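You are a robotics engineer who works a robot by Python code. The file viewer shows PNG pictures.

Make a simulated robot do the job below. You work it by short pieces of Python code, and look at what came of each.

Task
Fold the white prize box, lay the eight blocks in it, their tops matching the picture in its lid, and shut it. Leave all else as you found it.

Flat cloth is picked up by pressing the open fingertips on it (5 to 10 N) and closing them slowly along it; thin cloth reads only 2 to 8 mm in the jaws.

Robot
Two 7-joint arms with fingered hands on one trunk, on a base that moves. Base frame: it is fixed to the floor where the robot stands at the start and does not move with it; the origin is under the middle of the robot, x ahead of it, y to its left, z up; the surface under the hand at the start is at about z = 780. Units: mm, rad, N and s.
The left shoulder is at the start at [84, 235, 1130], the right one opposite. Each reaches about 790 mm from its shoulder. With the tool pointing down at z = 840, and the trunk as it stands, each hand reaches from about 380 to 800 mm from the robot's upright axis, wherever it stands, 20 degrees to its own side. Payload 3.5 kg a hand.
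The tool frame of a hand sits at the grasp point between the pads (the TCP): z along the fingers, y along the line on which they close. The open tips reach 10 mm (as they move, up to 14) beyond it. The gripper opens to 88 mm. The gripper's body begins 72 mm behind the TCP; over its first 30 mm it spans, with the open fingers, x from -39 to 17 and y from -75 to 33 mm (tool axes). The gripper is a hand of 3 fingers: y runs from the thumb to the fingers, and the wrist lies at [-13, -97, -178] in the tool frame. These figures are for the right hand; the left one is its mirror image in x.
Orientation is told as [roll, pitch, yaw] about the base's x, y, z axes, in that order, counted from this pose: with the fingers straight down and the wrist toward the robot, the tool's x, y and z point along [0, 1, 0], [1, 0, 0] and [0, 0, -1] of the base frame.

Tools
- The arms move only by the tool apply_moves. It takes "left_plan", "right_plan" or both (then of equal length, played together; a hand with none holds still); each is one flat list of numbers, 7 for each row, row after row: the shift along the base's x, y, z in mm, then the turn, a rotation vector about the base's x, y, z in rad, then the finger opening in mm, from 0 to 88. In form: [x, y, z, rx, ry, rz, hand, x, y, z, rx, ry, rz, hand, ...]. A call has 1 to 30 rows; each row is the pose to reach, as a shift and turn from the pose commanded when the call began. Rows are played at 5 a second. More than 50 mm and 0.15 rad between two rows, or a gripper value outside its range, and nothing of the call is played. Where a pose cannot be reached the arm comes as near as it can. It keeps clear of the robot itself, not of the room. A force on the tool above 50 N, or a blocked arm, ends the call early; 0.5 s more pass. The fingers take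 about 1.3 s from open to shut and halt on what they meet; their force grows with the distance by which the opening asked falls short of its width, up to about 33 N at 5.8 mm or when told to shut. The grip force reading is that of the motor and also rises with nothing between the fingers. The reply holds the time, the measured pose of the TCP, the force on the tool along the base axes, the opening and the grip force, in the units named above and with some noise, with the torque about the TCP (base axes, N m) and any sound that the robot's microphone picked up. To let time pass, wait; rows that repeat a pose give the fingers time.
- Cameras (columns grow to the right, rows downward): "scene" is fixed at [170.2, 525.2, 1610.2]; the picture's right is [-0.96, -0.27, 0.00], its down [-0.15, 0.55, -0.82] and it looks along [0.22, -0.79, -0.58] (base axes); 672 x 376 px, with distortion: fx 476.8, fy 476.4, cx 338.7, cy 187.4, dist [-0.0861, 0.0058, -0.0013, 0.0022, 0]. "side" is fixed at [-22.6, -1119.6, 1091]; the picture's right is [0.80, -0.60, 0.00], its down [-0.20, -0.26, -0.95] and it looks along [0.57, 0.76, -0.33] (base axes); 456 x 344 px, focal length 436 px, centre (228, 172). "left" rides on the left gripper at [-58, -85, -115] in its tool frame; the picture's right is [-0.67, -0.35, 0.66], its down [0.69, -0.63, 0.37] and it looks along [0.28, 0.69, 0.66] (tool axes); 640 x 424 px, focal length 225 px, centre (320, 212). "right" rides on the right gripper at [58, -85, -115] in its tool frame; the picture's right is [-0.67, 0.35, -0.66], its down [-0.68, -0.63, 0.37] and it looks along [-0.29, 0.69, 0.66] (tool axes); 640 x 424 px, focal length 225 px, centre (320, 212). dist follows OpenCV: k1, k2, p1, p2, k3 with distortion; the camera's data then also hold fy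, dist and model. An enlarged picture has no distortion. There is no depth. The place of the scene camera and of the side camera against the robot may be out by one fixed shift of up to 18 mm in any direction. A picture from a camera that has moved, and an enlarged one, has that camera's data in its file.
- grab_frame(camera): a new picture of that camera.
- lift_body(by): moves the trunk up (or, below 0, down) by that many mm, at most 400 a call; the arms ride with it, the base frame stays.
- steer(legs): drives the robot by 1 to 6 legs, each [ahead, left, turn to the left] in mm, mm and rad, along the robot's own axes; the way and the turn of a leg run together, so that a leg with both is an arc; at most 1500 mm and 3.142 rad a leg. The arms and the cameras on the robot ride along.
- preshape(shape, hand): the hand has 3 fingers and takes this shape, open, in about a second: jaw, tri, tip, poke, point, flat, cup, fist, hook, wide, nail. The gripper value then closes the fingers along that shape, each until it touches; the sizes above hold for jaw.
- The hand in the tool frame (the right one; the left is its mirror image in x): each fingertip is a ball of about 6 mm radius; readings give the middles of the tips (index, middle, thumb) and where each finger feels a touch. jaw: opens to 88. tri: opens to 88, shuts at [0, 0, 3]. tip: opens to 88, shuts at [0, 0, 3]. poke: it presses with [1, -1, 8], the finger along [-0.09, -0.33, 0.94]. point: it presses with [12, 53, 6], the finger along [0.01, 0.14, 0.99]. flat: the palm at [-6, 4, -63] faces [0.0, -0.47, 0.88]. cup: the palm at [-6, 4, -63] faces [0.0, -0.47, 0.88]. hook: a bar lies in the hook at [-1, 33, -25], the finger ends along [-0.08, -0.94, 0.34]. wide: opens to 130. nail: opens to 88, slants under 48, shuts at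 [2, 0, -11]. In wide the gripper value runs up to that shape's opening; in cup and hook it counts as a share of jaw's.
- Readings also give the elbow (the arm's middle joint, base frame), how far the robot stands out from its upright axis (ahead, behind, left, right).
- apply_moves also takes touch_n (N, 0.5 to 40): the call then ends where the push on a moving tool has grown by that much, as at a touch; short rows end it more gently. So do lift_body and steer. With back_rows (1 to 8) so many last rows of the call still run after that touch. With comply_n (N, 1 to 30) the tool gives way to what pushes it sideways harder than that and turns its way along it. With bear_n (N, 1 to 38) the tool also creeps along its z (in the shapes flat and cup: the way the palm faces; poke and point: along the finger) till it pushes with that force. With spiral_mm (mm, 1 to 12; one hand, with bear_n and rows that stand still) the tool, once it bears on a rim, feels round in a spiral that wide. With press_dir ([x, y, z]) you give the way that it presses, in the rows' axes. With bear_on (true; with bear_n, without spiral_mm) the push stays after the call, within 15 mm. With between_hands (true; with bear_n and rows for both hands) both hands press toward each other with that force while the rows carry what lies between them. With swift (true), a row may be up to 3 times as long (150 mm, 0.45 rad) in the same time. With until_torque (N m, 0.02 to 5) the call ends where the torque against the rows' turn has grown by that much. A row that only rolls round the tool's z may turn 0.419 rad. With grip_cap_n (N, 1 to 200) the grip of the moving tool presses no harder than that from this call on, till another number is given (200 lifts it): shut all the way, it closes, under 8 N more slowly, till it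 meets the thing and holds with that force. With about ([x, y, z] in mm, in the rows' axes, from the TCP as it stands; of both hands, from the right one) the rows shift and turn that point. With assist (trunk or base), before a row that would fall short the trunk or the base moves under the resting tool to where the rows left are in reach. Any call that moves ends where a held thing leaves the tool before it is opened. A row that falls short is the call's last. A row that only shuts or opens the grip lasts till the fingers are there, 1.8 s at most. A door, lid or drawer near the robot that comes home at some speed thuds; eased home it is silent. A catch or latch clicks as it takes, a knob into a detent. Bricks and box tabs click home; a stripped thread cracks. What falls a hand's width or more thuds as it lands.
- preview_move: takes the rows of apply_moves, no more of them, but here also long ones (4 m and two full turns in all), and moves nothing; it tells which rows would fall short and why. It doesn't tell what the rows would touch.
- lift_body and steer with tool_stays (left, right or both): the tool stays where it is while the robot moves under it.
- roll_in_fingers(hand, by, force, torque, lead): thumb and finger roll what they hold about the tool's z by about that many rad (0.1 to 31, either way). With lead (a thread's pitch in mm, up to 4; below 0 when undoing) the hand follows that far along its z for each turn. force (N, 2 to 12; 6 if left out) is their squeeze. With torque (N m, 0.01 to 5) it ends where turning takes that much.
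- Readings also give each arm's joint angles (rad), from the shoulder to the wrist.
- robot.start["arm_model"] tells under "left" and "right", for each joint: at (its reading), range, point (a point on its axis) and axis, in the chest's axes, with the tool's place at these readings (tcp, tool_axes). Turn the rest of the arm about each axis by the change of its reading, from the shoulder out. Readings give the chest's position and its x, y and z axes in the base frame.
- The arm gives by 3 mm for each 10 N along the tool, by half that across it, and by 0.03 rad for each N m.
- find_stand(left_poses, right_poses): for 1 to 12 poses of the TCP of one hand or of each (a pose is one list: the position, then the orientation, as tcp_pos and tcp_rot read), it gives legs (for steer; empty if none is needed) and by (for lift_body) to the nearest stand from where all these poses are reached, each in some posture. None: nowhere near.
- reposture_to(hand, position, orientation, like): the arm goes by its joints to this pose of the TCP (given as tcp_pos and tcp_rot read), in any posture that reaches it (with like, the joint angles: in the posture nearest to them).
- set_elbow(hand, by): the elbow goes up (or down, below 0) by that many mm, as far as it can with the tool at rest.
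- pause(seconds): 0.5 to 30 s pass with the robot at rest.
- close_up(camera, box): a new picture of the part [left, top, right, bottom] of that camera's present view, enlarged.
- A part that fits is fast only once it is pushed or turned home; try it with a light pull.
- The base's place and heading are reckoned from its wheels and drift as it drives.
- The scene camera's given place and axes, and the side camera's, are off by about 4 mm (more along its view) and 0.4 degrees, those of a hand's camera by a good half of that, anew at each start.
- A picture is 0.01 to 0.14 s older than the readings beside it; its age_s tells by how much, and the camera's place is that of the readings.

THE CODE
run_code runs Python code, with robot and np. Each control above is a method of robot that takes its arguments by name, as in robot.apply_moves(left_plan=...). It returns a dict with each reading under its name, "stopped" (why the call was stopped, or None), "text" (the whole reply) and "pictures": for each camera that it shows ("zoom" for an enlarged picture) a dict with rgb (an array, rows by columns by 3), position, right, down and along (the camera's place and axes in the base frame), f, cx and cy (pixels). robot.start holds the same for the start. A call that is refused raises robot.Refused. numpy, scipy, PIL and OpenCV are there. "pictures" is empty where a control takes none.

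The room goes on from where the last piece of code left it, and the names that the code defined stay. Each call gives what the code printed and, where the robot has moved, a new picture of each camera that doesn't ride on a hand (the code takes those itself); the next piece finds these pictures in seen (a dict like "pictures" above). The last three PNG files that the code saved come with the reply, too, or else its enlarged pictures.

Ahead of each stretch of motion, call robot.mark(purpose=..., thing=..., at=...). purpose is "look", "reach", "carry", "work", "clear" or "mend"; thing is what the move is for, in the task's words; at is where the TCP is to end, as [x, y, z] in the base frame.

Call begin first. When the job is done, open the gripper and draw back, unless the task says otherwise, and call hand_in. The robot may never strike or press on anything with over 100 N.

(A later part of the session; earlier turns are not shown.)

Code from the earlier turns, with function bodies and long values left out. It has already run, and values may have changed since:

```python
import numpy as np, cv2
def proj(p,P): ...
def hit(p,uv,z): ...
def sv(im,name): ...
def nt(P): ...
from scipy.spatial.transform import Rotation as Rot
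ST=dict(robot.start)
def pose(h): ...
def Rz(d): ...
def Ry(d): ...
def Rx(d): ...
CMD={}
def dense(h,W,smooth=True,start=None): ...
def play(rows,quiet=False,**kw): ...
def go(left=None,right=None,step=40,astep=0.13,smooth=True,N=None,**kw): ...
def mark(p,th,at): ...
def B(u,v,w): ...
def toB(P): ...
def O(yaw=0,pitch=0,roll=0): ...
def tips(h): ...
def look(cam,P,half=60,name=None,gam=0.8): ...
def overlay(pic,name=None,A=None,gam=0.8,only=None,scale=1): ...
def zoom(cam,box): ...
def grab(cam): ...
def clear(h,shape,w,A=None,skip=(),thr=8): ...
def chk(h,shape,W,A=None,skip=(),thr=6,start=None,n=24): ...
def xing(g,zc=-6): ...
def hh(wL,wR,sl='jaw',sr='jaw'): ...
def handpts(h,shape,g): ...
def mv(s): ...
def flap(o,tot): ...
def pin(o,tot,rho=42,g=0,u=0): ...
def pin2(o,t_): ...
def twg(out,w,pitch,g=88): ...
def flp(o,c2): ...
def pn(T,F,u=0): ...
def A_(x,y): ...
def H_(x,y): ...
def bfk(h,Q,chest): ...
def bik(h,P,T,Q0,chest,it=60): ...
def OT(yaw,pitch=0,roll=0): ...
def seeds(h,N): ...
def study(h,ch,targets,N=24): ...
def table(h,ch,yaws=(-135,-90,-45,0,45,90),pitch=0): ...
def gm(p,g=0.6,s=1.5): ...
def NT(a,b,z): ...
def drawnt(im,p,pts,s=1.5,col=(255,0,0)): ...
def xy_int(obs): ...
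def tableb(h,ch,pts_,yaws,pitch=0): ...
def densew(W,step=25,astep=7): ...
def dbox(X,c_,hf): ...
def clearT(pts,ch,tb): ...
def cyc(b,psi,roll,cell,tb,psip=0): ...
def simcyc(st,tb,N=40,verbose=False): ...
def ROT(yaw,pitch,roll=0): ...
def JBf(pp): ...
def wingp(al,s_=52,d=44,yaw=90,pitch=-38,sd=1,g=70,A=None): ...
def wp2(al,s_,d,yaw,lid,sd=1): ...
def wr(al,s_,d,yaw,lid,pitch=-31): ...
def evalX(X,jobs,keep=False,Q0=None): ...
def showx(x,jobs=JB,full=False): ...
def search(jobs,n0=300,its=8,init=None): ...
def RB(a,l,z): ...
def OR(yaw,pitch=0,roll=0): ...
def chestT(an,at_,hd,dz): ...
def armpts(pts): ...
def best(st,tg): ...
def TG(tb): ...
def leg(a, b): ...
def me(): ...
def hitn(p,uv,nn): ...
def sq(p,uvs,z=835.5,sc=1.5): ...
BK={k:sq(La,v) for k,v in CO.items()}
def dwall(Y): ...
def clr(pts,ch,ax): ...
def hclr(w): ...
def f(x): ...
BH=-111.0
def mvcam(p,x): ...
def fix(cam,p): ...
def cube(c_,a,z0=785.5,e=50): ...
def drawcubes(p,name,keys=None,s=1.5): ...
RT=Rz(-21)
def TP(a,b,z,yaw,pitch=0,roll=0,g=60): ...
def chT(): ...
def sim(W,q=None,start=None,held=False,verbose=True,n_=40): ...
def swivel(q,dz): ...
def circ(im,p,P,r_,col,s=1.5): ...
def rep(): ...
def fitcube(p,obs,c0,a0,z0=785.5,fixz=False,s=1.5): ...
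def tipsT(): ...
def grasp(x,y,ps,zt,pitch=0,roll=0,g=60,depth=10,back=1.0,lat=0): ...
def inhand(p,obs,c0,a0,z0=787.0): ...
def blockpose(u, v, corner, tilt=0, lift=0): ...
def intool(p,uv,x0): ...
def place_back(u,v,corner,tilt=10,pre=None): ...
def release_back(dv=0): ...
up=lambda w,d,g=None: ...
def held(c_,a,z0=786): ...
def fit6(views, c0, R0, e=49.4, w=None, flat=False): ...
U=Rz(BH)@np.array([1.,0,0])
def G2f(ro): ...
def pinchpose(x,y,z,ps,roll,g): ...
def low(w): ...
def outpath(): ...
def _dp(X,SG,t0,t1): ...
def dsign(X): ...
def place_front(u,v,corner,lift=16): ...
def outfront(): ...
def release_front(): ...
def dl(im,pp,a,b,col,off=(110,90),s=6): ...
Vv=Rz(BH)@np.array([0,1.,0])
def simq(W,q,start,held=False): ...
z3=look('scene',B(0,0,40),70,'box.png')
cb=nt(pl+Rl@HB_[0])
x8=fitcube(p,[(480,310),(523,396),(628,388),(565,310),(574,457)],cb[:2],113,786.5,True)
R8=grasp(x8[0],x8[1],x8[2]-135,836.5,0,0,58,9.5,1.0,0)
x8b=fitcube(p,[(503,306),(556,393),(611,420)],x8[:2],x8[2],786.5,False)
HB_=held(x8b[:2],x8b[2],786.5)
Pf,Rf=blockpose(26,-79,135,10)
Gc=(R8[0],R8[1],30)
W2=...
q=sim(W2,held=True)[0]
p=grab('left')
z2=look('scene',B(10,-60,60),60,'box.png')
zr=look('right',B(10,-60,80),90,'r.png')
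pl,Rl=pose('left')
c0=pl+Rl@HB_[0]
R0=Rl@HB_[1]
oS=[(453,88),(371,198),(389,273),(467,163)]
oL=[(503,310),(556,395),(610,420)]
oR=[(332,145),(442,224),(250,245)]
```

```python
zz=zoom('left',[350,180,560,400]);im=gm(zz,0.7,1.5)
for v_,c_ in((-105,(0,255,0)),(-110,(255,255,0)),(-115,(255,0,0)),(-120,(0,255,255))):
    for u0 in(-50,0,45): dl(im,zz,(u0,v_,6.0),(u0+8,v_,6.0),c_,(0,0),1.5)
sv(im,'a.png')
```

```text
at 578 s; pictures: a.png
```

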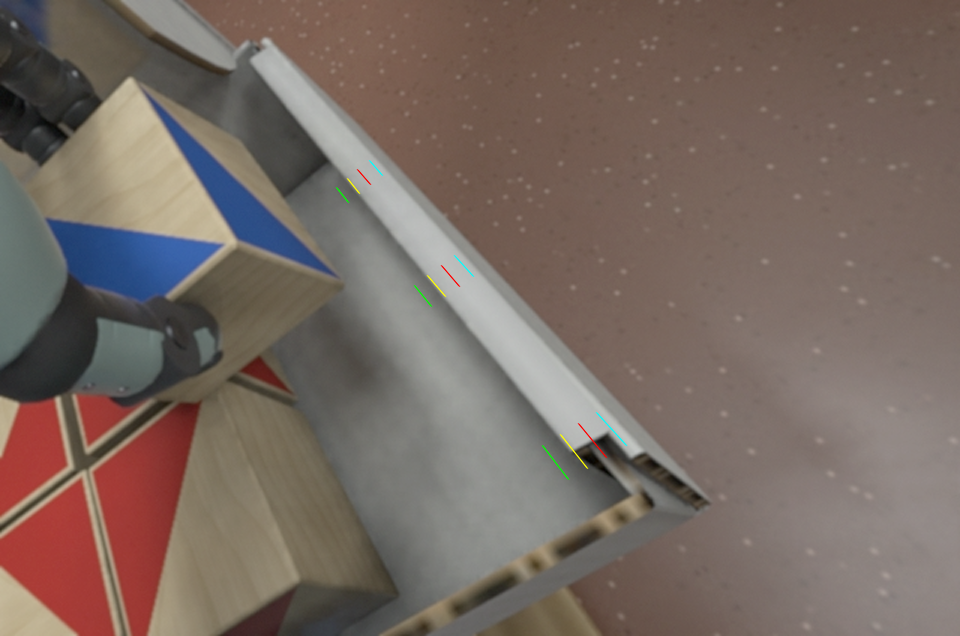

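```python
print([toB(hit(zz,np.array(uv)/1.5,780+71.5)) for uv in[(252,62),(570,450),(268,40),(640,455)]])
Rb=Rz(BH)@Rz(1.5)@Rx(-1.0)@Rz(-BH)@R0;cb=B(7.3,-74.8,95.3);HB_=(Rl.T@(cb-pl),Rl.T@Rb);print(HB_[0].round(1))
r=place_back(25.5,-79.5,135)
p=grab('left');sv(gm(p,0.7,1.5),'l.png');z2=look('scene',B(10,-60,40),60,'box.png')
```

```text
[array([  60.2, -117.8,   71.5]), array([ -61.6, -117.1,   71.5]), array([  62.7, -125.9,   71.5]), array([ -66.4, -124.8,   71.5])]
[ 4.4  0.5 18.2]
t 579.5 stopped: None
  left [312.9, -50.9, 835.6] [0.015, -0.171, -1.94] F [-1.7, 0.5, 0.5] w 43.0 gf 14.2
  | left_touch: [[-4.6, 24.7, 2.6], [9.4, 23.5, 3.0], [-0.2, -26.0, 3.0]]
  | left joints allow a turn about the tool's z of: [2.618, -0.698]
  | stops so far: 1, the hardest at 51 N
err [ 1.8 -0.4 -0. ]
t 581.0 stopped: None
  left [311.5, -53.8, 825.8] [0.011, -0.169, -1.94] F [-1.9, 1.4, 0.3] w 42.5 gf 13.7
  | left_touch: [[-4.6, 24.7, 2.7], [9.2, 24.9, 2.6], [0.5, -26.3, 2.4]]
  | left joints allow a turn about the tool's z of: [2.443, -0.873]
  | stops so far: 1, the hardest at 51 N
[ 18.6 -83.9  45.8] [ 17.2 -84.1  49.6] (array([-0.6, -2.3,  0.3]), array([0.04, 0.03, 0.03]))
at 581 s; pictures: scene, side, l.png, box.png
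```

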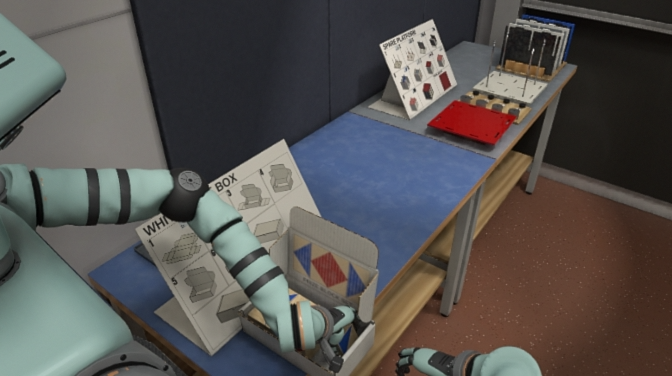

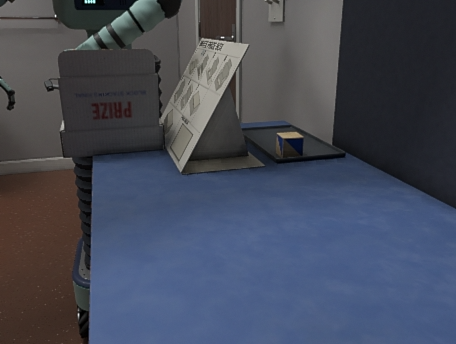

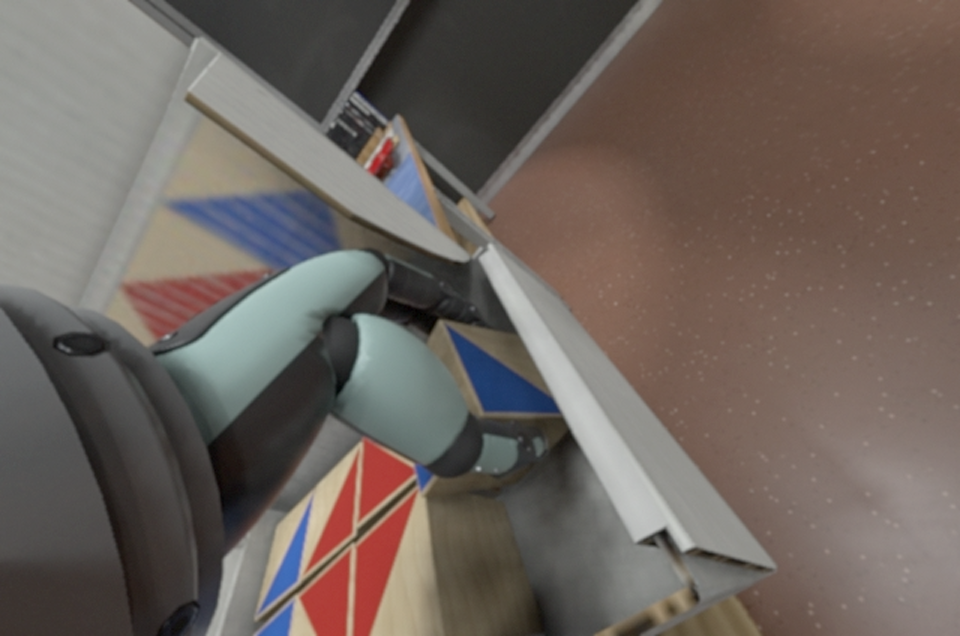

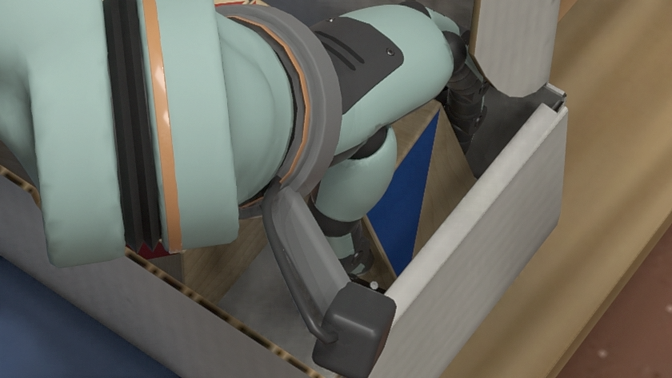

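```python
zl=zoom('left',[160,170,460,424]);sv(gm(zl,0.6,1.5),'a.png')
zr=look('right',B(10,-60,60),110);sv(gm(zr,0.6,1.5),'r.png')
zs=look('scene',B(0,0,60),100);overlay(zs,'box.png',scale=1.5,only=['front','back','outR','outL','lid'])
oL=[(439,320),(478,417),(562,416)];oS=[(440,102),(365,217),(398,280)]
pl,Rl=pose('left')
for th in(0,):
    c_,R_=fit6([(p,1.5,oL),(z2,1,oS)],B(22,-68,42),Rz(BH)@Rx(-10)@Ry(-10))
```

```text
centre [ 23.2 -64.2  42.9] rot(box) [ 2.1 -4.8 -2. ] res 1.3
at 581 s; pictures: a.png, r.png, box.png
```

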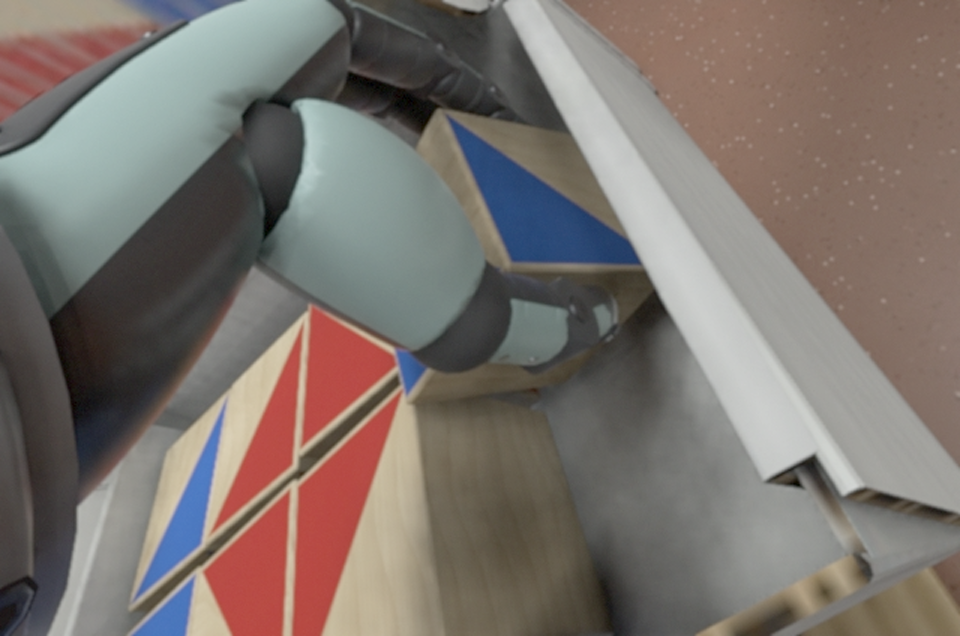

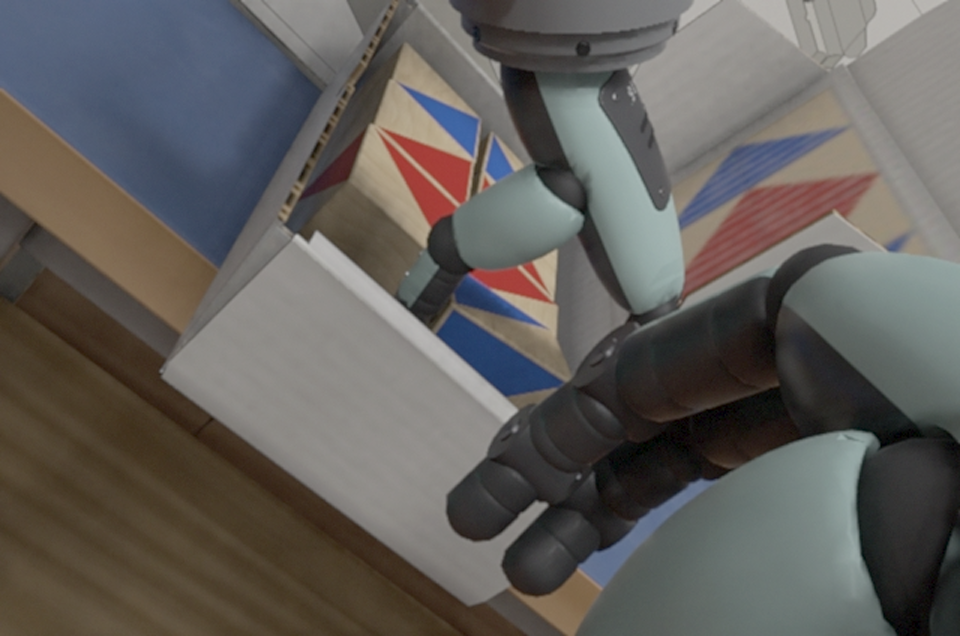

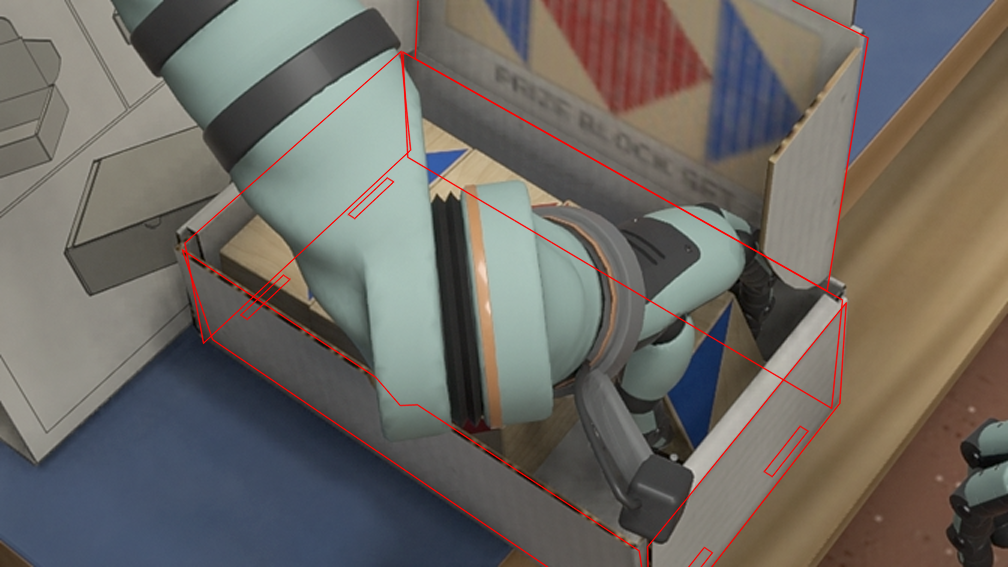

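```python
for nm,uv in(('B6 br',(227,396)),('B6 fr',(200,556)),('B6 fl',(129,607)),('B6 bl',(165,455)),('R2 br',(305,310)),('R2 fr',(296,462)),('R3 br',(292,484)),('R3 bl',(202,570)),('R4 bl',(309,302)),('R4 fl',(301,457)),('R7 bl',(298,481)),('R7 br',(412,388))):
    print(nm,toB(hit(zl,np.array(uv)/1.5,780+56.5)))
print('wall',toB(hit(zl,np.array((140,440))/1.5,780+71.5)),toB(hit(zl,np.array((88,590))/1.5,780+71.5)))
for nm,uv in(('B5 fl',(406,42)),('B5 fr',(389,80)),('R3 fr',(371,122)),('B5 bl',(482,120)),('B6 fl',(492,132)),('B6 bl',(545,190))):
    print(nm,toB(hit(zr,np.array(uv)/1.5,780+56.5)))
print('scene B5 fl',toB(hit(zs,np.array((220,255))/1.5,780+56.5)))
print('before: B5 fl',toB(hit(z3,np.array((82,136)),780+56.5)))
zl2=zoom('left',[130,290,290,424]);sv(gm(zl2,0.6,1.5),'a.png')
```

```text
B6 br [44.8 56.5 56.5]
B6 fr [-3.3 57.1 56.5]
B6 fl [  0.8 104.2  56.5]
B6 bl [ 47.4 103.7  56.5]
R2 br [47.   6.3 56.5]
R2 fr [-1.4  6.5 56.5]
R3 br [-6.2  7.8 56.5]
R3 bl [-7.8 54.2 56.5]
R4 bl [48.6  4.  56.5]
R4 fl [-1.2  4.  56.5]
R7 bl [-6.8  4.9 56.5]
R7 br [ -8.7 -43.3  56.5]
wall [43.4 88.5 71.5] [ 3.4 98.9 71.5]
B5 fl [-53.8 112.7  56.5]
B5 fr [-54.3  58.3  56.5]
R3 fr [-54.4   9.3  56.5]
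B5 bl [ -3.3 114.5  56.5]
B6 fl [  3.9 112.7  56.5]
B6 bl [ 42.7 109.8  56.5]
scene B5 fl [-58.3 112.5  56.5]
before: B5 fl [-55.3 102.4  56.5]
at 581 s; pictures: a.png
```

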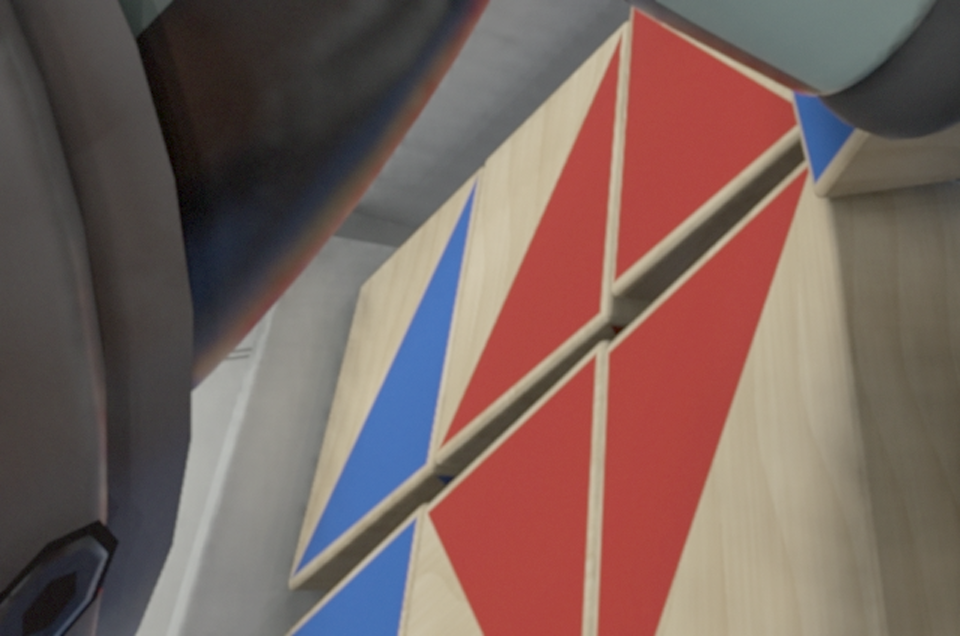

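```python
pl,Rl=pose('left')
V8=np.array([[x,y,z] for x in(-1,1) for y in(-1,1) for z in(-1,1)])*25
c_,R_=fit6([(zl,1.5,[(440,109),(503,273),(410,403)]),(z2,1,oS),(zr,1.5,[(449,304),(557,326)])],B(23,-66,41),Rz(BH)@Rx(-14)@Ry(-12))
print(np.array([toB(c_+R_@v) for v in V8]));print(np.degrees(Rot.from_matrix(Rz(-BH)@R_).as_rotvec()).round(1))
def drawcube(im,pp,c,R,s):
    Q=proj(pp,V8@R.T+c)*s
    for i in range(8):
        for j in range(i):
            if np.abs(V8[i]-V8[j]).sum()==50: cv2.line(im,tuple(Q[i].astype(int)),tuple(Q[j].astype(int)),(0,255,0),1,cv2.LINE_AA)
im=gm(zl,0.6,1.5);drawcube(im,zl,c_,R_,1.5);sv(im,'a.png');im=gm(zr,0.6,1.5);drawcube(im,zr,c_,R_,1.5);sv(im,'r.png');print(tips('left'))
```

```text
centre [ 21.  -65.8  42.9] rot(box) [ 3.  -2.2 -1.8] res 3.4
[[  1.7 -95.4  17.9]
 [-10.2 -85.7  65.5]
 [  3.6 -46.3   8.4]
 [ -8.3 -36.7  56. ]
 [ 50.2 -95.   29.9]
 [ 38.4 -85.3  77.5]
 [ 52.1 -45.9  20.4]
 [ 40.3 -36.2  68. ]]
[-11.1 -13.9  -0.9]
[[ 47.2 -88.7  47. ]
 [ 45.9 -74.9  48. ]
 [ -8.7 -83.5  38.7]]
at 581 s; pictures: a.png, r.png
```

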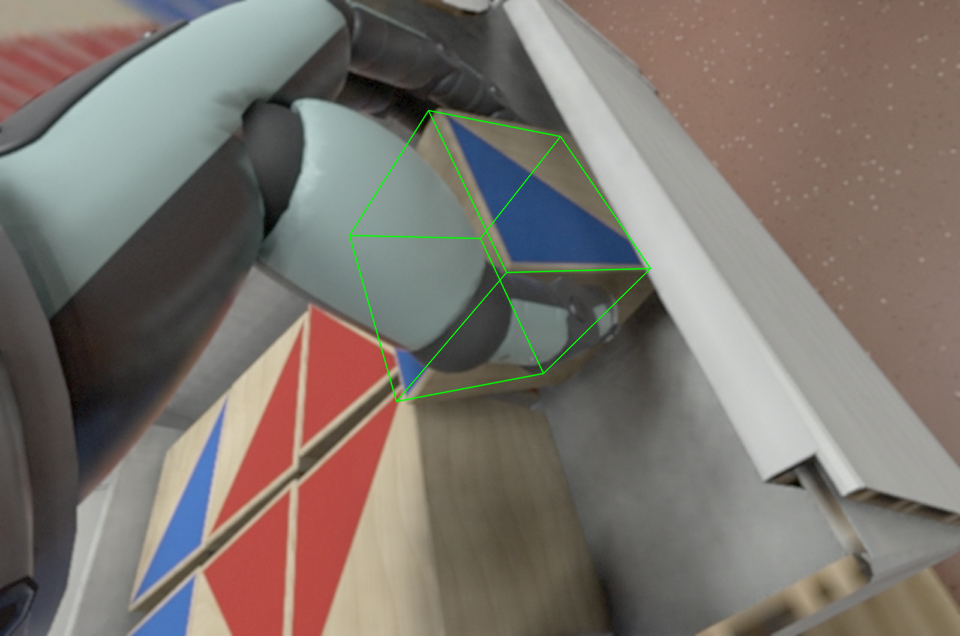

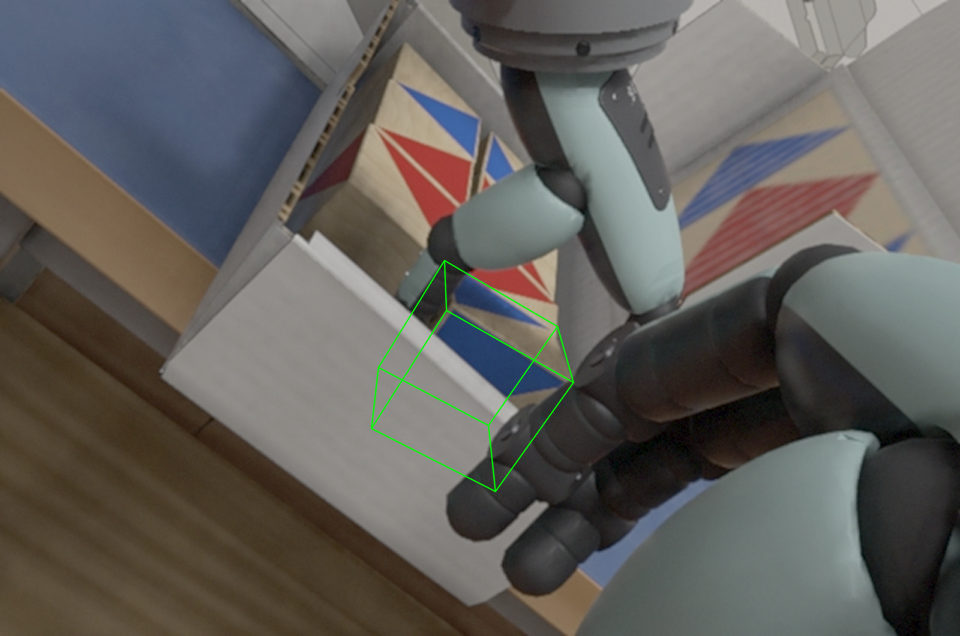

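```python
pl,Rl=pose('left');CMD.pop('left',None)
P1=pl-6*Vv-2*U+[0,0,0.5]
print(clear('left','jaw',(P1+4*U,Rl,56)))
mark('mend','blue block',P1)
r=play({'left':[(pl-3*Vv-1*U+[0,0,1],Rl,30),(P1,Rl,30),(P1+0.7*U,Rl,49),(P1+2.5*U,Rl,54),(P1+4*U,Rl,56)]})
mark('clear','blue block',P1+[0,0,75])
r=go(left=[(P1+3*U+[0,0,25],Rl,56),(P1-10*U+8*Vv+[0,0,75],Rl,58)],step=20)
p=grab('left');sv(gm(p,0.7,1.5),'l.png');z2=look('scene',B(0,-20,40),75,'box.png');zr=look('right',B(10,-30,60),100,'r.png')
```

```text
{'back/ix0': 3, 'back/ix1': 3, 'back/md0': 3, 'back/md1': 3, 'lid/ix0': 3, 'lid/ix1': 3, 'lid/ix2': 3, 'lid/md0': 3, 'lid/md1': 3, 'lid/md2': 3, 'wingR/ix0': 8, 'wingR/ix1': 4, 'wingR/ix2': 1, 'wingR/palm': 0}
t 583.3 stopped: None
  left [305.5, -53.0, 826.4] [0.009, -0.169, -1.94] F [0.4, -0.1, -0.2] w 56.3 gf 0.1
  | left joints allow a turn about the tool's z of: [2.443, -0.873]
  | stops so far: 1, the hardest at 51 N
t 584.8 stopped: None
  left [318.0, -41.7, 901.2] [0.01, -0.173, -1.937] F [0.0, 0.0, -1.4] w 58.1 gf 0.1
  | left joints allow a turn about the tool's z of: [2.967, -0.524]
  | stops so far: 1, the hardest at 51 N
at 585 s; pictures: scene, side, l.png, box.png, r.png
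```

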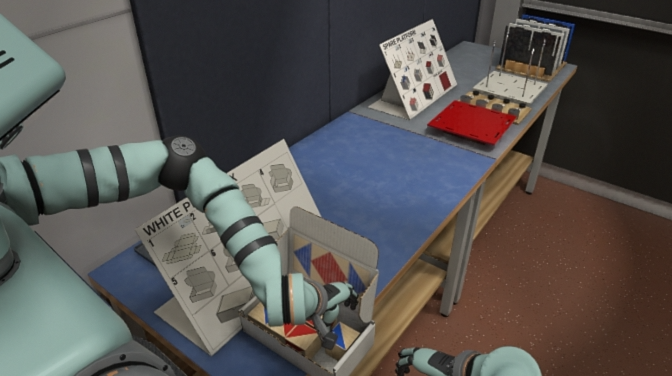

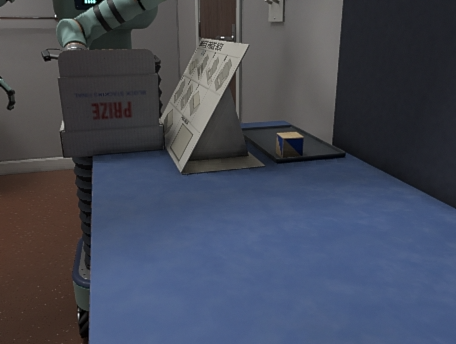

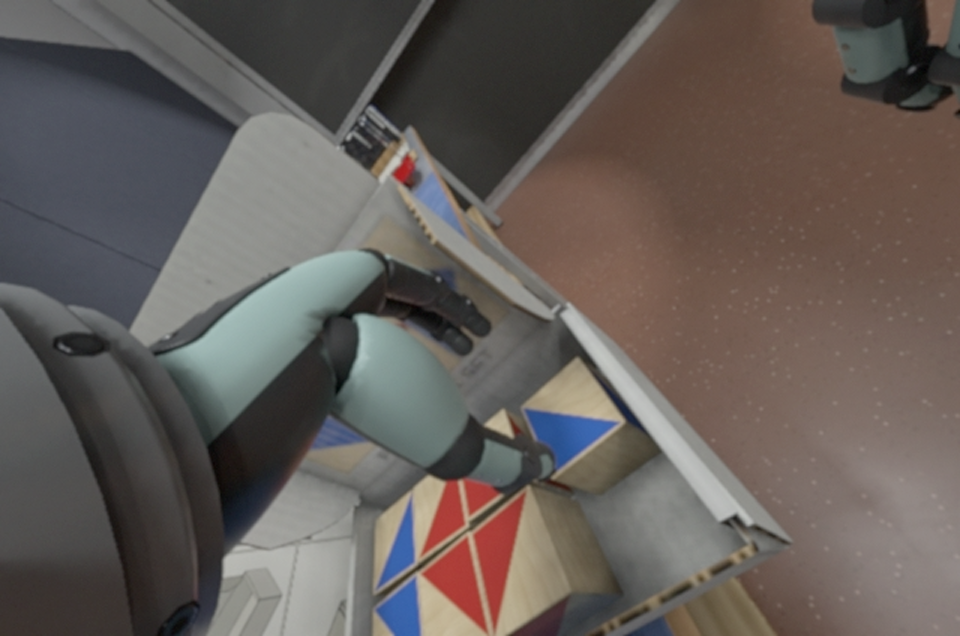

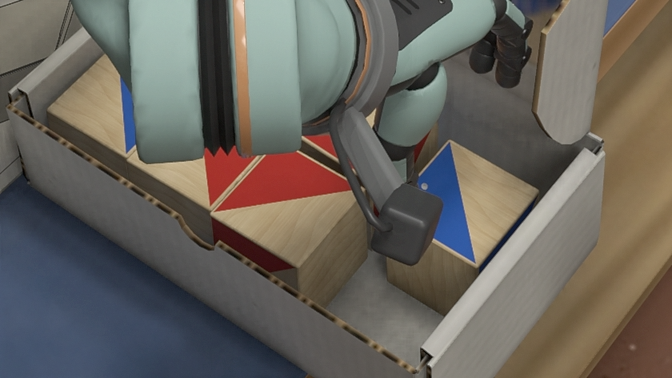

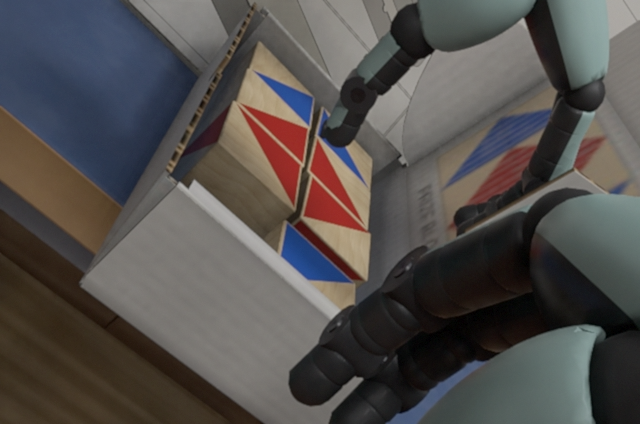

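```python
fit6([(z2,1,[(451,140),(539,190),(478,268),(388,278)]),(p,1.5,[(579,357),(627,421),(520,409),(598,494)]),(zr,1,[(286,222),(356,285)])],B(25,-80,31.5),Rz(BH),flat=True)
fit6([(z2,1,[(451,140),(539,190),(478,268),(388,278)])],B(25,-80,31.5),Rz(BH),flat=True)
fit6([(p,1.5,[(579,357),(627,421),(520,409),(598,494)])],B(25,-80,31.5),Rz(BH),flat=True)
print('R7',[toB(hit(z2,np.array(uv),836.5)) for uv in[(211,213),(299,270)]],'B5',toB(hit(z2,np.array((46,112)),836.5)))
print('wall',[toB(hit(p,np.array(uv)/1.5,780+71.5)) for uv in[(560,315),(722,521)]])
```

```text
centre [ 17.  -79.3  31.5] rot(box) [ 0.  -0.   0.1] res 2.2
centre [ 17.4 -78.3  31.5] rot(box) [ 0.  -0.   0.5] res 1.0
centre [ 16.4 -80.   31.5] rot(box) [ 0.  -0.   0.2] res 1.6
R7 [array([-55.3,  11. ,  56.5]), array([-55.2, -40.6,  56.5])] B5 [-58.1 113.3  56.5]
wall [array([  61.5, -113.9,   71.5]), array([ -61.9, -115.2,   71.5])]
at 585 s; pictures: none, as the robot has not moved
```

```python
Rp=O(0,-20);th=np.array([0,-26.0,3.0])
def TH(u,w,g=40): return (B(u,-79.3,w)-Rp@th,Rp,g)
Wp=[TH(-22,70),TH(-19,51),TH(-14,49),TH(-4.5,49)]
print(chk('left','jaw',Wp));sim(Wp)
mark('mend','blue block',Wp[-1][0])
r=go(left=Wp[:2],step=16,touch_n=4,quiet=True)
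if not r['stopped']: r=go(left=Wp[2:],step=4,touch_n=4)
print(tips('left'),np.round(ST['left_joint angles'],2))
p=grab('left');sv(gm(p,0.7,1.5),'l.png');z2=look('scene',B(0,-20,40),75,'box.png');zr=look('right',B(10,-30,60),100,'r.png')
```

```text
{}
arm sign/wall/own, hand sign/wall [103. 221.  51. 203. 573.] [506 506 337 599 261] err 0.000 mg 0.22 [ 1.43  0.04 -1.93  1.39  0.91 -1.69  2.73] elbow [ 556.  186. 1146.] max n 576.0
t 588.8 stopped: None
  left [315.9, -54.7, 840.2] [-0.001, -0.349, -1.935] F [-0.1, 0.3, 0.8] w 40.6 gf 0.2
  | left joints allow a turn about the tool's z of: [2.967, -0.698]
  | stops so far: 1, the hardest at 51 N
[[ 41.8 -84.3  66. ]
 [ 43.  -70.4  66.6]
 [ -6.6 -79.8  48.1]] [ 1.22  0.09 -1.7   1.4   0.73 -1.79  2.56]
at 589 s; pictures: scene, side, l.png, box.png, r.png
```

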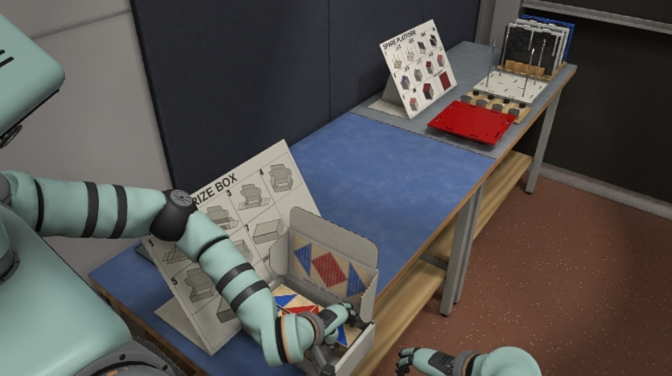

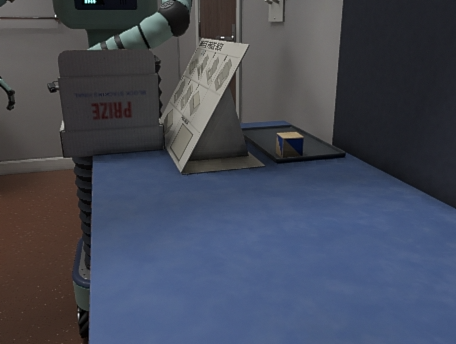

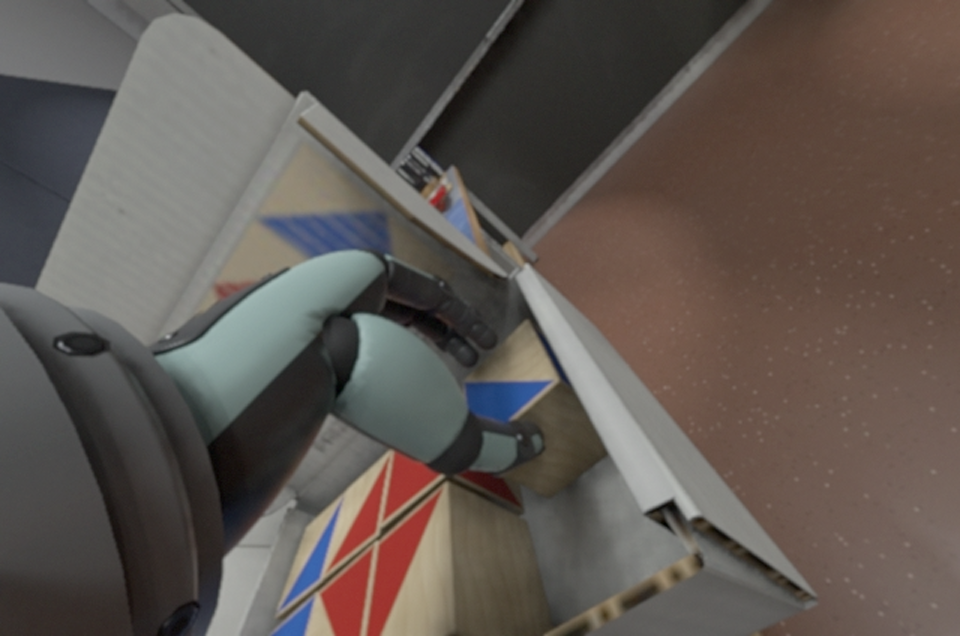

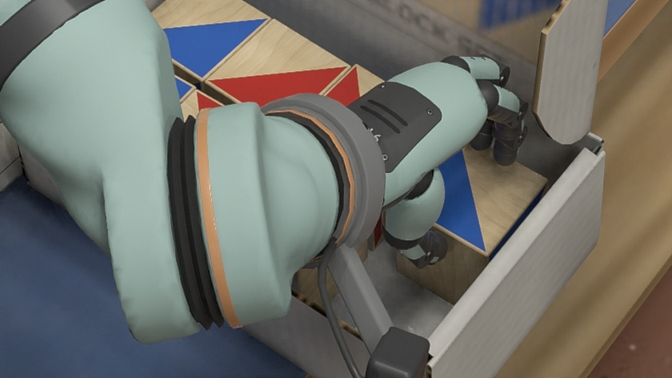

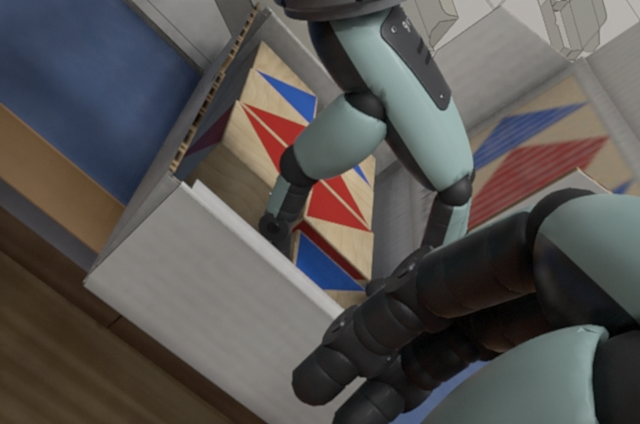

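```python
fit6([(z2,1,[(548,179),(487,256),(398,268)]),(p,1.5,[(528,320),(560,379),(464,381),(546,497)])],B(24,-80,31.5),Rz(BH),flat=True)
print(nt(np.array(ST['left_elbow'])))
pl,Rl=pose('left')
OUT=[(pl-4*U+[0,0,20],O(0,-18),46),(pl-16*U+[0,0,80],O(0,-10),54),(B(-24,-55,250),O(0,-4),60)]
print(chk('left','jaw',OUT));qo=sim(OUT)[0]
b1=BK['B1'];print(b1)
for ro in(18,28):
    ps=b1[1]+45
    G1=grasp(b1[0][0],b1[0][1],ps,836.5,0,ro,62,11.5,1.0,-12)
    IN=[TP(450,45,1095,-78,-4),TP(660,-30,1100,-62),TP(815,-95,1075,-62,0,4),TP(845,-120,960,-80,0,ro*0.6),up(G1,45)]
    q1=simq(IN+[G1],qo,OUT[-1]);print()
```

```text
centre [ 24.1 -79.3  31.5] rot(box) [0.  0.  0.3] res 1.7
[ 587.7  199.4 1098.5]
{}
arm sign/wall/own, hand sign/wall [ 54. 219.  66. 203. 547.] [ 46   0   0   0 599] err 0.000 mg 0.43 [ 1.48  0.35 -1.3   1.89  1.52 -2.2   2.57] elbow [ 633.  157. 1204.] max n 633.0
(array([ 793.18392318, -134.46834328]), np.float64(-140.38082008218524), 50)
arm sign/wall/own, hand sign/wall [113. 195. 130. 198. 483.] [  0 599   0 599 599] err 0.000 mg 0.41 [ 1.52  0.69 -1.2   1.98  1.71 -2.24  2.56] elbow [ 727.  162. 1252.] max n 727.0
arm sign/wall/own, hand sign/wall [156.  71. 161.  43. 261.] [  0 599   0 599 599] err 0.000 mg 0.44 [ 1.27  1.13 -0.98  1.85  1.62 -2.02  2.14] elbow [ 856.  230. 1242.] max n 856.0
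arm sign/wall/own, hand sign/wall [167.  46. 204.  39. 108.] [381 544   0 163 599] err 0.000 mg 0.66 [ 1.12  1.2  -0.87  1.43  1.41 -1.64  1.48] elbow [ 880.  254. 1225.] max n 881.0
arm sign/wall/own, hand sign/wall [104.  47. 206.  48.  91.] [599   0 599 599 599] err 0.000 mg 1.08 [ 0.98  1.08 -0.91  1.18  1.19 -1.17  0.92] elbow [ 867.  251. 1173.] max n 880.0
arm sign/wall/own, hand sign/wall [ 13.  60. 188.  17.  91.] [599   0 599 599   0] err 0.000 mg 1.03 [ 0.95  0.87 -1.02  1.07  0.96 -0.96  0.76] elbow [ 825.  232. 1128.] max n 867.0
arm sign/wall/own, hand sign/wall [ 13. 102. 178.  17. 161.] [  0   0 599   0   0] err 0.000 mg 0.88 [ 0.92  0.78 -1.05  0.91  0.89 -0.83  0.71] elbow [ 804.  229. 1107.] max n 825.0

arm sign/wall/own, hand sign/wall [113. 195. 130. 198. 483.] [  0 599   0 599 599] err 0.000 mg 0.41 [ 1.52  0.69 -1.2   1.98  1.71 -2.24  2.56] elbow [ 727.  162. 1252.] max n 727.0
arm sign/wall/own, hand sign/wall [156.  71. 161.  43. 261.] [  0 599   0 599 599] err 0.000 mg 0.44 [ 1.27  1.13 -0.98  1.85  1.62 -2.02  2.14] elbow [ 856.  230. 1242.] max n 856.0
arm sign/wall/own, hand sign/wall [167.  46. 204.  39. 108.] [381 544   0 163 599] err 0.000 mg 0.66 [ 1.12  1.2  -0.87  1.43  1.41 -1.64  1.48] elbow [ 880.  254. 1225.] max n 881.0
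arm sign/wall/own, hand sign/wall [ 88.  47. 204.  35.  91.] [599   0 599 599 599] err 0.000 mg 1.08 [ 1.01  1.06 -0.96  1.19  1.12 -1.24  0.98] elbow [ 861.  244. 1174.] max n 880.0
arm sign/wall/own, hand sign/wall [-15.  66. 184. -11.  91.] [599   0 599 599   0] err 0.000 mg 1.06 [ 0.98  0.84 -1.1   1.09  0.8  -1.07  0.89] elbow [ 814.  225. 1127.] max n 861.0
arm sign/wall/own, hand sign/wall [-15. 113. 174. -11. 167.] [  0   0 599   0   0] err 0.000 mg 0.90 [ 0.95  0.75 -1.13  0.93  0.71 -0.94  0.88] elbow [ 793.  223. 1106.] max n 814.0
at 589 s; pictures: none, as the robot has not moved
```

```python
def B1plan(r1,ps2,r2,pn,pt):
    ps=b1[1]+45
    G1=grasp(b1[0][0],b1[0][1],ps,836.5,0,r1,62,11.5,1.0,-12)
    IN=[TP(450,45,1095,-78,-4),TP(660,-30,1100,-62),TP(815,-95,1075,-62,0,2),TP(840,-120,960,-80,0,r1*0.5),up(G1,45)]
    a=nt(G1[0]);f=lambda s,z,k:pinchpose(a[0]+(pn-a[0])*s,a[1]+(pt-a[1])*s,z,ps+(ps2-ps)*s,r1+(r2-r1)*k,30)
    TIP=[f(0.1,838,0.05),f(0.4,846,0.33),f(0.75,848,0.7),f(1,841,1)]
    RG=pinchpose(pn,pt,830,ps2,0,60)
    return G1,IN,TIP,RG
qs,el,mx=swivel(qo,80);print(qs.round(2),el)
for q0_,nm in((qo,'low'),(qs,'high')):
  for a in((10,-60,-56,815,-95),(10,-40,-56,830,-85)):
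    G1,IN,TIP,RG=B1plan(*a);print(nm,a)
    q=sim(IN+[G1],q0_,OUT[-1])[0];q=sim(TIP,q,G1)[0];q=sim([RG],q,TIP[-1])[0]
```

```text
[ 1.75  0.4  -1.55  1.89  1.54 -1.87  2.59] [ 621.  157. 1284.]
low (10, -60, -56, 815, -95)
arm sign/wall/own, hand sign/wall [ 37.  41. 130.  26.  87.] [568 368   0 552 491] err 0.000 mg 0.41 [ 0.9   0.79 -0.95  0.87  1.07 -0.76  0.52] elbow [ 809.  233. 1104.] max n 886.0
arm sign/wall/own, hand sign/wall [ 46.  21. 153.  48.  25.] [ 15 599 599  46 599] err 0.000 mg 0.79 [ 0.43  0.75 -0.23  0.89  2.07 -0.53  0.06] elbow [ 843.  330. 1032.] max n 863.0
arm sign/wall/own, hand sign/wall [ 50.  19. 153.  48.  25.] [599 153   0 599   0] err 0.000 mg 0.79 [ 0.77  0.87 -0.83  1.1   0.88 -1.1   1.42] elbow [ 839.  262. 1096.] max n 877.0
low (10, -40, -56, 830, -85)
arm sign/wall/own, hand sign/wall [ 37.  41. 130.  26.  87.] [568 368   0 552 491] err 0.000 mg 0.41 [ 0.9   0.79 -0.95  0.87  1.07 -0.76  0.52] elbow [ 809.  233. 1104.] max n 886.0
arm sign/wall/own, hand sign/wall [ 45.  12. 140.  47.  53.] [ 30 460 599  46 599] err 0.000 mg 0.83 [ 0.27  0.73 -0.21  1.21  0.57 -0.31  1.57] elbow [ 848.  373. 1012.] max n 877.0
arm sign/wall/own, hand sign/wall [ 37.  54. 140.  34.  53.] [599 215   0 599   0] err 0.000 mg 1.02 [ 0.67  0.65 -0.4   1.05  0.62 -1.46  1.62] elbow [ 801.  268. 1049.] max n 848.0
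high (10, -60, -56, 815, -95)
arm sign/wall/own, hand sign/wall [ 37.  44. 123.  26.  87.] [568 368   0 552 491] err 0.000 mg 0.41 [ 1.08  0.85 -1.44  0.87  1.24 -0.58  0.67] elbow [ 810.  215. 1143.] max n 883.0
arm sign/wall/own, hand sign/wall [ 46.  21. 165.  48.  25.] [ 15 599 599  46 599] err 0.000 mg 0.53 [ 0.46  0.83 -0.43  0.89  2.33 -0.43 -0.08] elbow [ 856.  326. 1048.] max n 874.0
arm sign/wall/own, hand sign/wall [-27.  19. 145.  48.  25.] [506  92 599 599   0] err 1.278 mg 0.06 [ 1.93  0.68 -2.51  1.57  2.8   0.42  0.02] elbow [ 707.  172. 1340.] max n 885.0
high (10, -40, -56, 830, -85)
arm sign/wall/own, hand sign/wall [ 37.  44. 123.  26.  87.] [568 368   0 552 491] err 0.000 mg 0.41 [ 1.08  0.85 -1.44  0.87  1.24 -0.58  0.67] elbow [ 810.  215. 1143.] max n 883.0
arm sign/wall/own, hand sign/wall [ 45.  -0. 155.  47.  53.] [ 30 506 599  46 599] err 0.000 mg 0.84 [ 0.3   0.82 -0.36  1.21  0.34 -0.26  1.93] elbow [ 863.  368. 1029.] max n 891.0
arm sign/wall/own, hand sign/wall [ 37.  14. 155.  34.  53.] [599 184   0 599   0] err 0.000 mg 1.02 [ 0.75  0.79 -0.71  1.06  0.81 -1.39  1.77] elbow [ 823.  259. 1081.] max n 874.0
at 589 s; pictures: none, as the robot has not moved
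```

```python
def simm(W,q,start,n_=14):
    q=np.array(q)[None];ch=chT();ax=me();P,R,g=dense('left',W,True,start);wo=np.full(5,999.);j6=-9;tr=0
    for i in np.linspace(0,599,n_).astype(int):
        p_=RT.T@P[i];T=RT.T@R[i].as_matrix();qn,e,pts=bik('left',p_[None],T[None],q,ch,it=6);tr+=np.abs(qn-q).max();q=qn
        hp,hr,hn=handpts('left','jaw',g[i]);Y=hp@T.T+p_
        wo=np.minimum(wo,np.r_[clr(pts,ch,ax)[0],(dsign(Y)-hr).min(),(dwall(Y)-hr).min()]);j6=max(j6,q[0,5])
    return q[0],wo,j6,tr
for r1 in(12,):
  G1,IN,_,_=B1plan(r1,-60,-48,815,-95);q1=sim(IN+[G1],qo,OUT[-1])[0]
  for ps2,pn,pt in((-75,800,-110),(-60,805,-110),(-60,815,-125),(-45,815,-120),(-30,835,-120),(-20,845,-110),(-20,845,-60),(-85,795,-120)):
    _,_,TIP,RG=B1plan(r1,ps2,r1-60,pn,pt)
    q,wo,j6,tr=simm(TIP,q1,G1);q2_,wo2,j62,tr2=simm([RG],q,TIP[-1])
    print(ps2,pn,pt,np.minimum(wo,wo2).round(),'j6 %.2f %.2f travel %.1f %.1f'%(j6,j62,tr,tr2),q2_.round(2))
```

```text
arm sign/wall/own, hand sign/wall [ 31.  41. 130.  24.  89.] [568 368   0 552 491] err 0.000 mg 0.41 [ 0.9   0.79 -0.97  0.88  1.02 -0.78  0.57] elbow [ 808.  232. 1105.] max n 886.0
-75 800 -110 [ 41.  11. 168.  45.   5.] j6 -0.71 -0.58 travel 1.2 1.3 [ 0.85  0.9  -0.99  1.02  1.02 -0.85  1.07]
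-60 805 -110 [ 40.  37. 168.  30.  44.] j6 -0.41 -0.36 travel 0.9 1.3 [ 0.82  0.82 -0.86  1.01  0.88 -1.08  1.39]
-60 815 -125 [ 41.  33. 165.  28.  28.] j6 -0.49 -0.42 travel 0.9 1.3 [ 0.9   0.8  -0.94  0.87  0.94 -0.99  1.32]
-45 815 -120 [ 30.  41. 162.  14.  68.] j6 -0.36 -0.36 travel 1.0 0.9 [ 0.84  0.66 -0.62  0.83  0.71 -1.26  1.54]
-30 835 -120 [ 31.  44. 148.  34.  58.] j6 -0.61 -0.61 travel 1.6 0.9 [ 0.92  0.58 -0.58  0.62  0.65 -1.34  1.73]
-20 845 -110 [ 27.  43. 145.  36.  56.] j6 -0.78 -0.82 travel 1.9 1.0 [ 0.95  0.56 -0.53  0.55  0.63 -1.43  1.88]
-20 845 -60 [ 33.   8. 144.  36.  56.] j6 -0.78 -0.90 travel 1.9 0.9 [ 0.69  0.67 -0.46  1.05  0.73 -1.72  2.06]
-85 795 -120 [  41. -302.   72.   45.  -19.] j6 -0.75 -0.99 travel 1.5 6.3 [ 2.91  2.51  1.91  0.09  2.8  -2.8  -0.17]
at 589 s; pictures: none, as the robot has not moved
```

```python
G1,IN,TIP,RG=B1plan(12,-30,-50,835,-118)
mark('reach','blue block',G1[0])
r=go(left=OUT[:2],step=25,quiet=True)
r=go(left=OUT[2:]+IN,step=42)
print(nt(pose('left')[0]),np.round(ST['left_joint angles'],2),nt(np.array(ST['left_elbow'])))
p=grab('left');drawcubes(p,'l.png',['B1']);z3=look('scene',B(0,0,40),70,'box.png')
```

```text
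t 594.8 stopped: None
  left [680.8, -401.8, 872.0] [0.21, 0.0, -2.03] F [-0.8, 0.1, 0.2] w 61.9 gf 0.1
  | left joints allow a turn about the tool's z of: [0.698, -1.396]
  | stops so far: 1, the hardest at 51 N
[ 779.6 -131.1  872. ] [ 0.9   0.88 -0.91  1.07  1.04 -0.93  0.65] [ 833.2  239.9 1120.6]
at 595 s; pictures: scene, side, l.png, box.png
```

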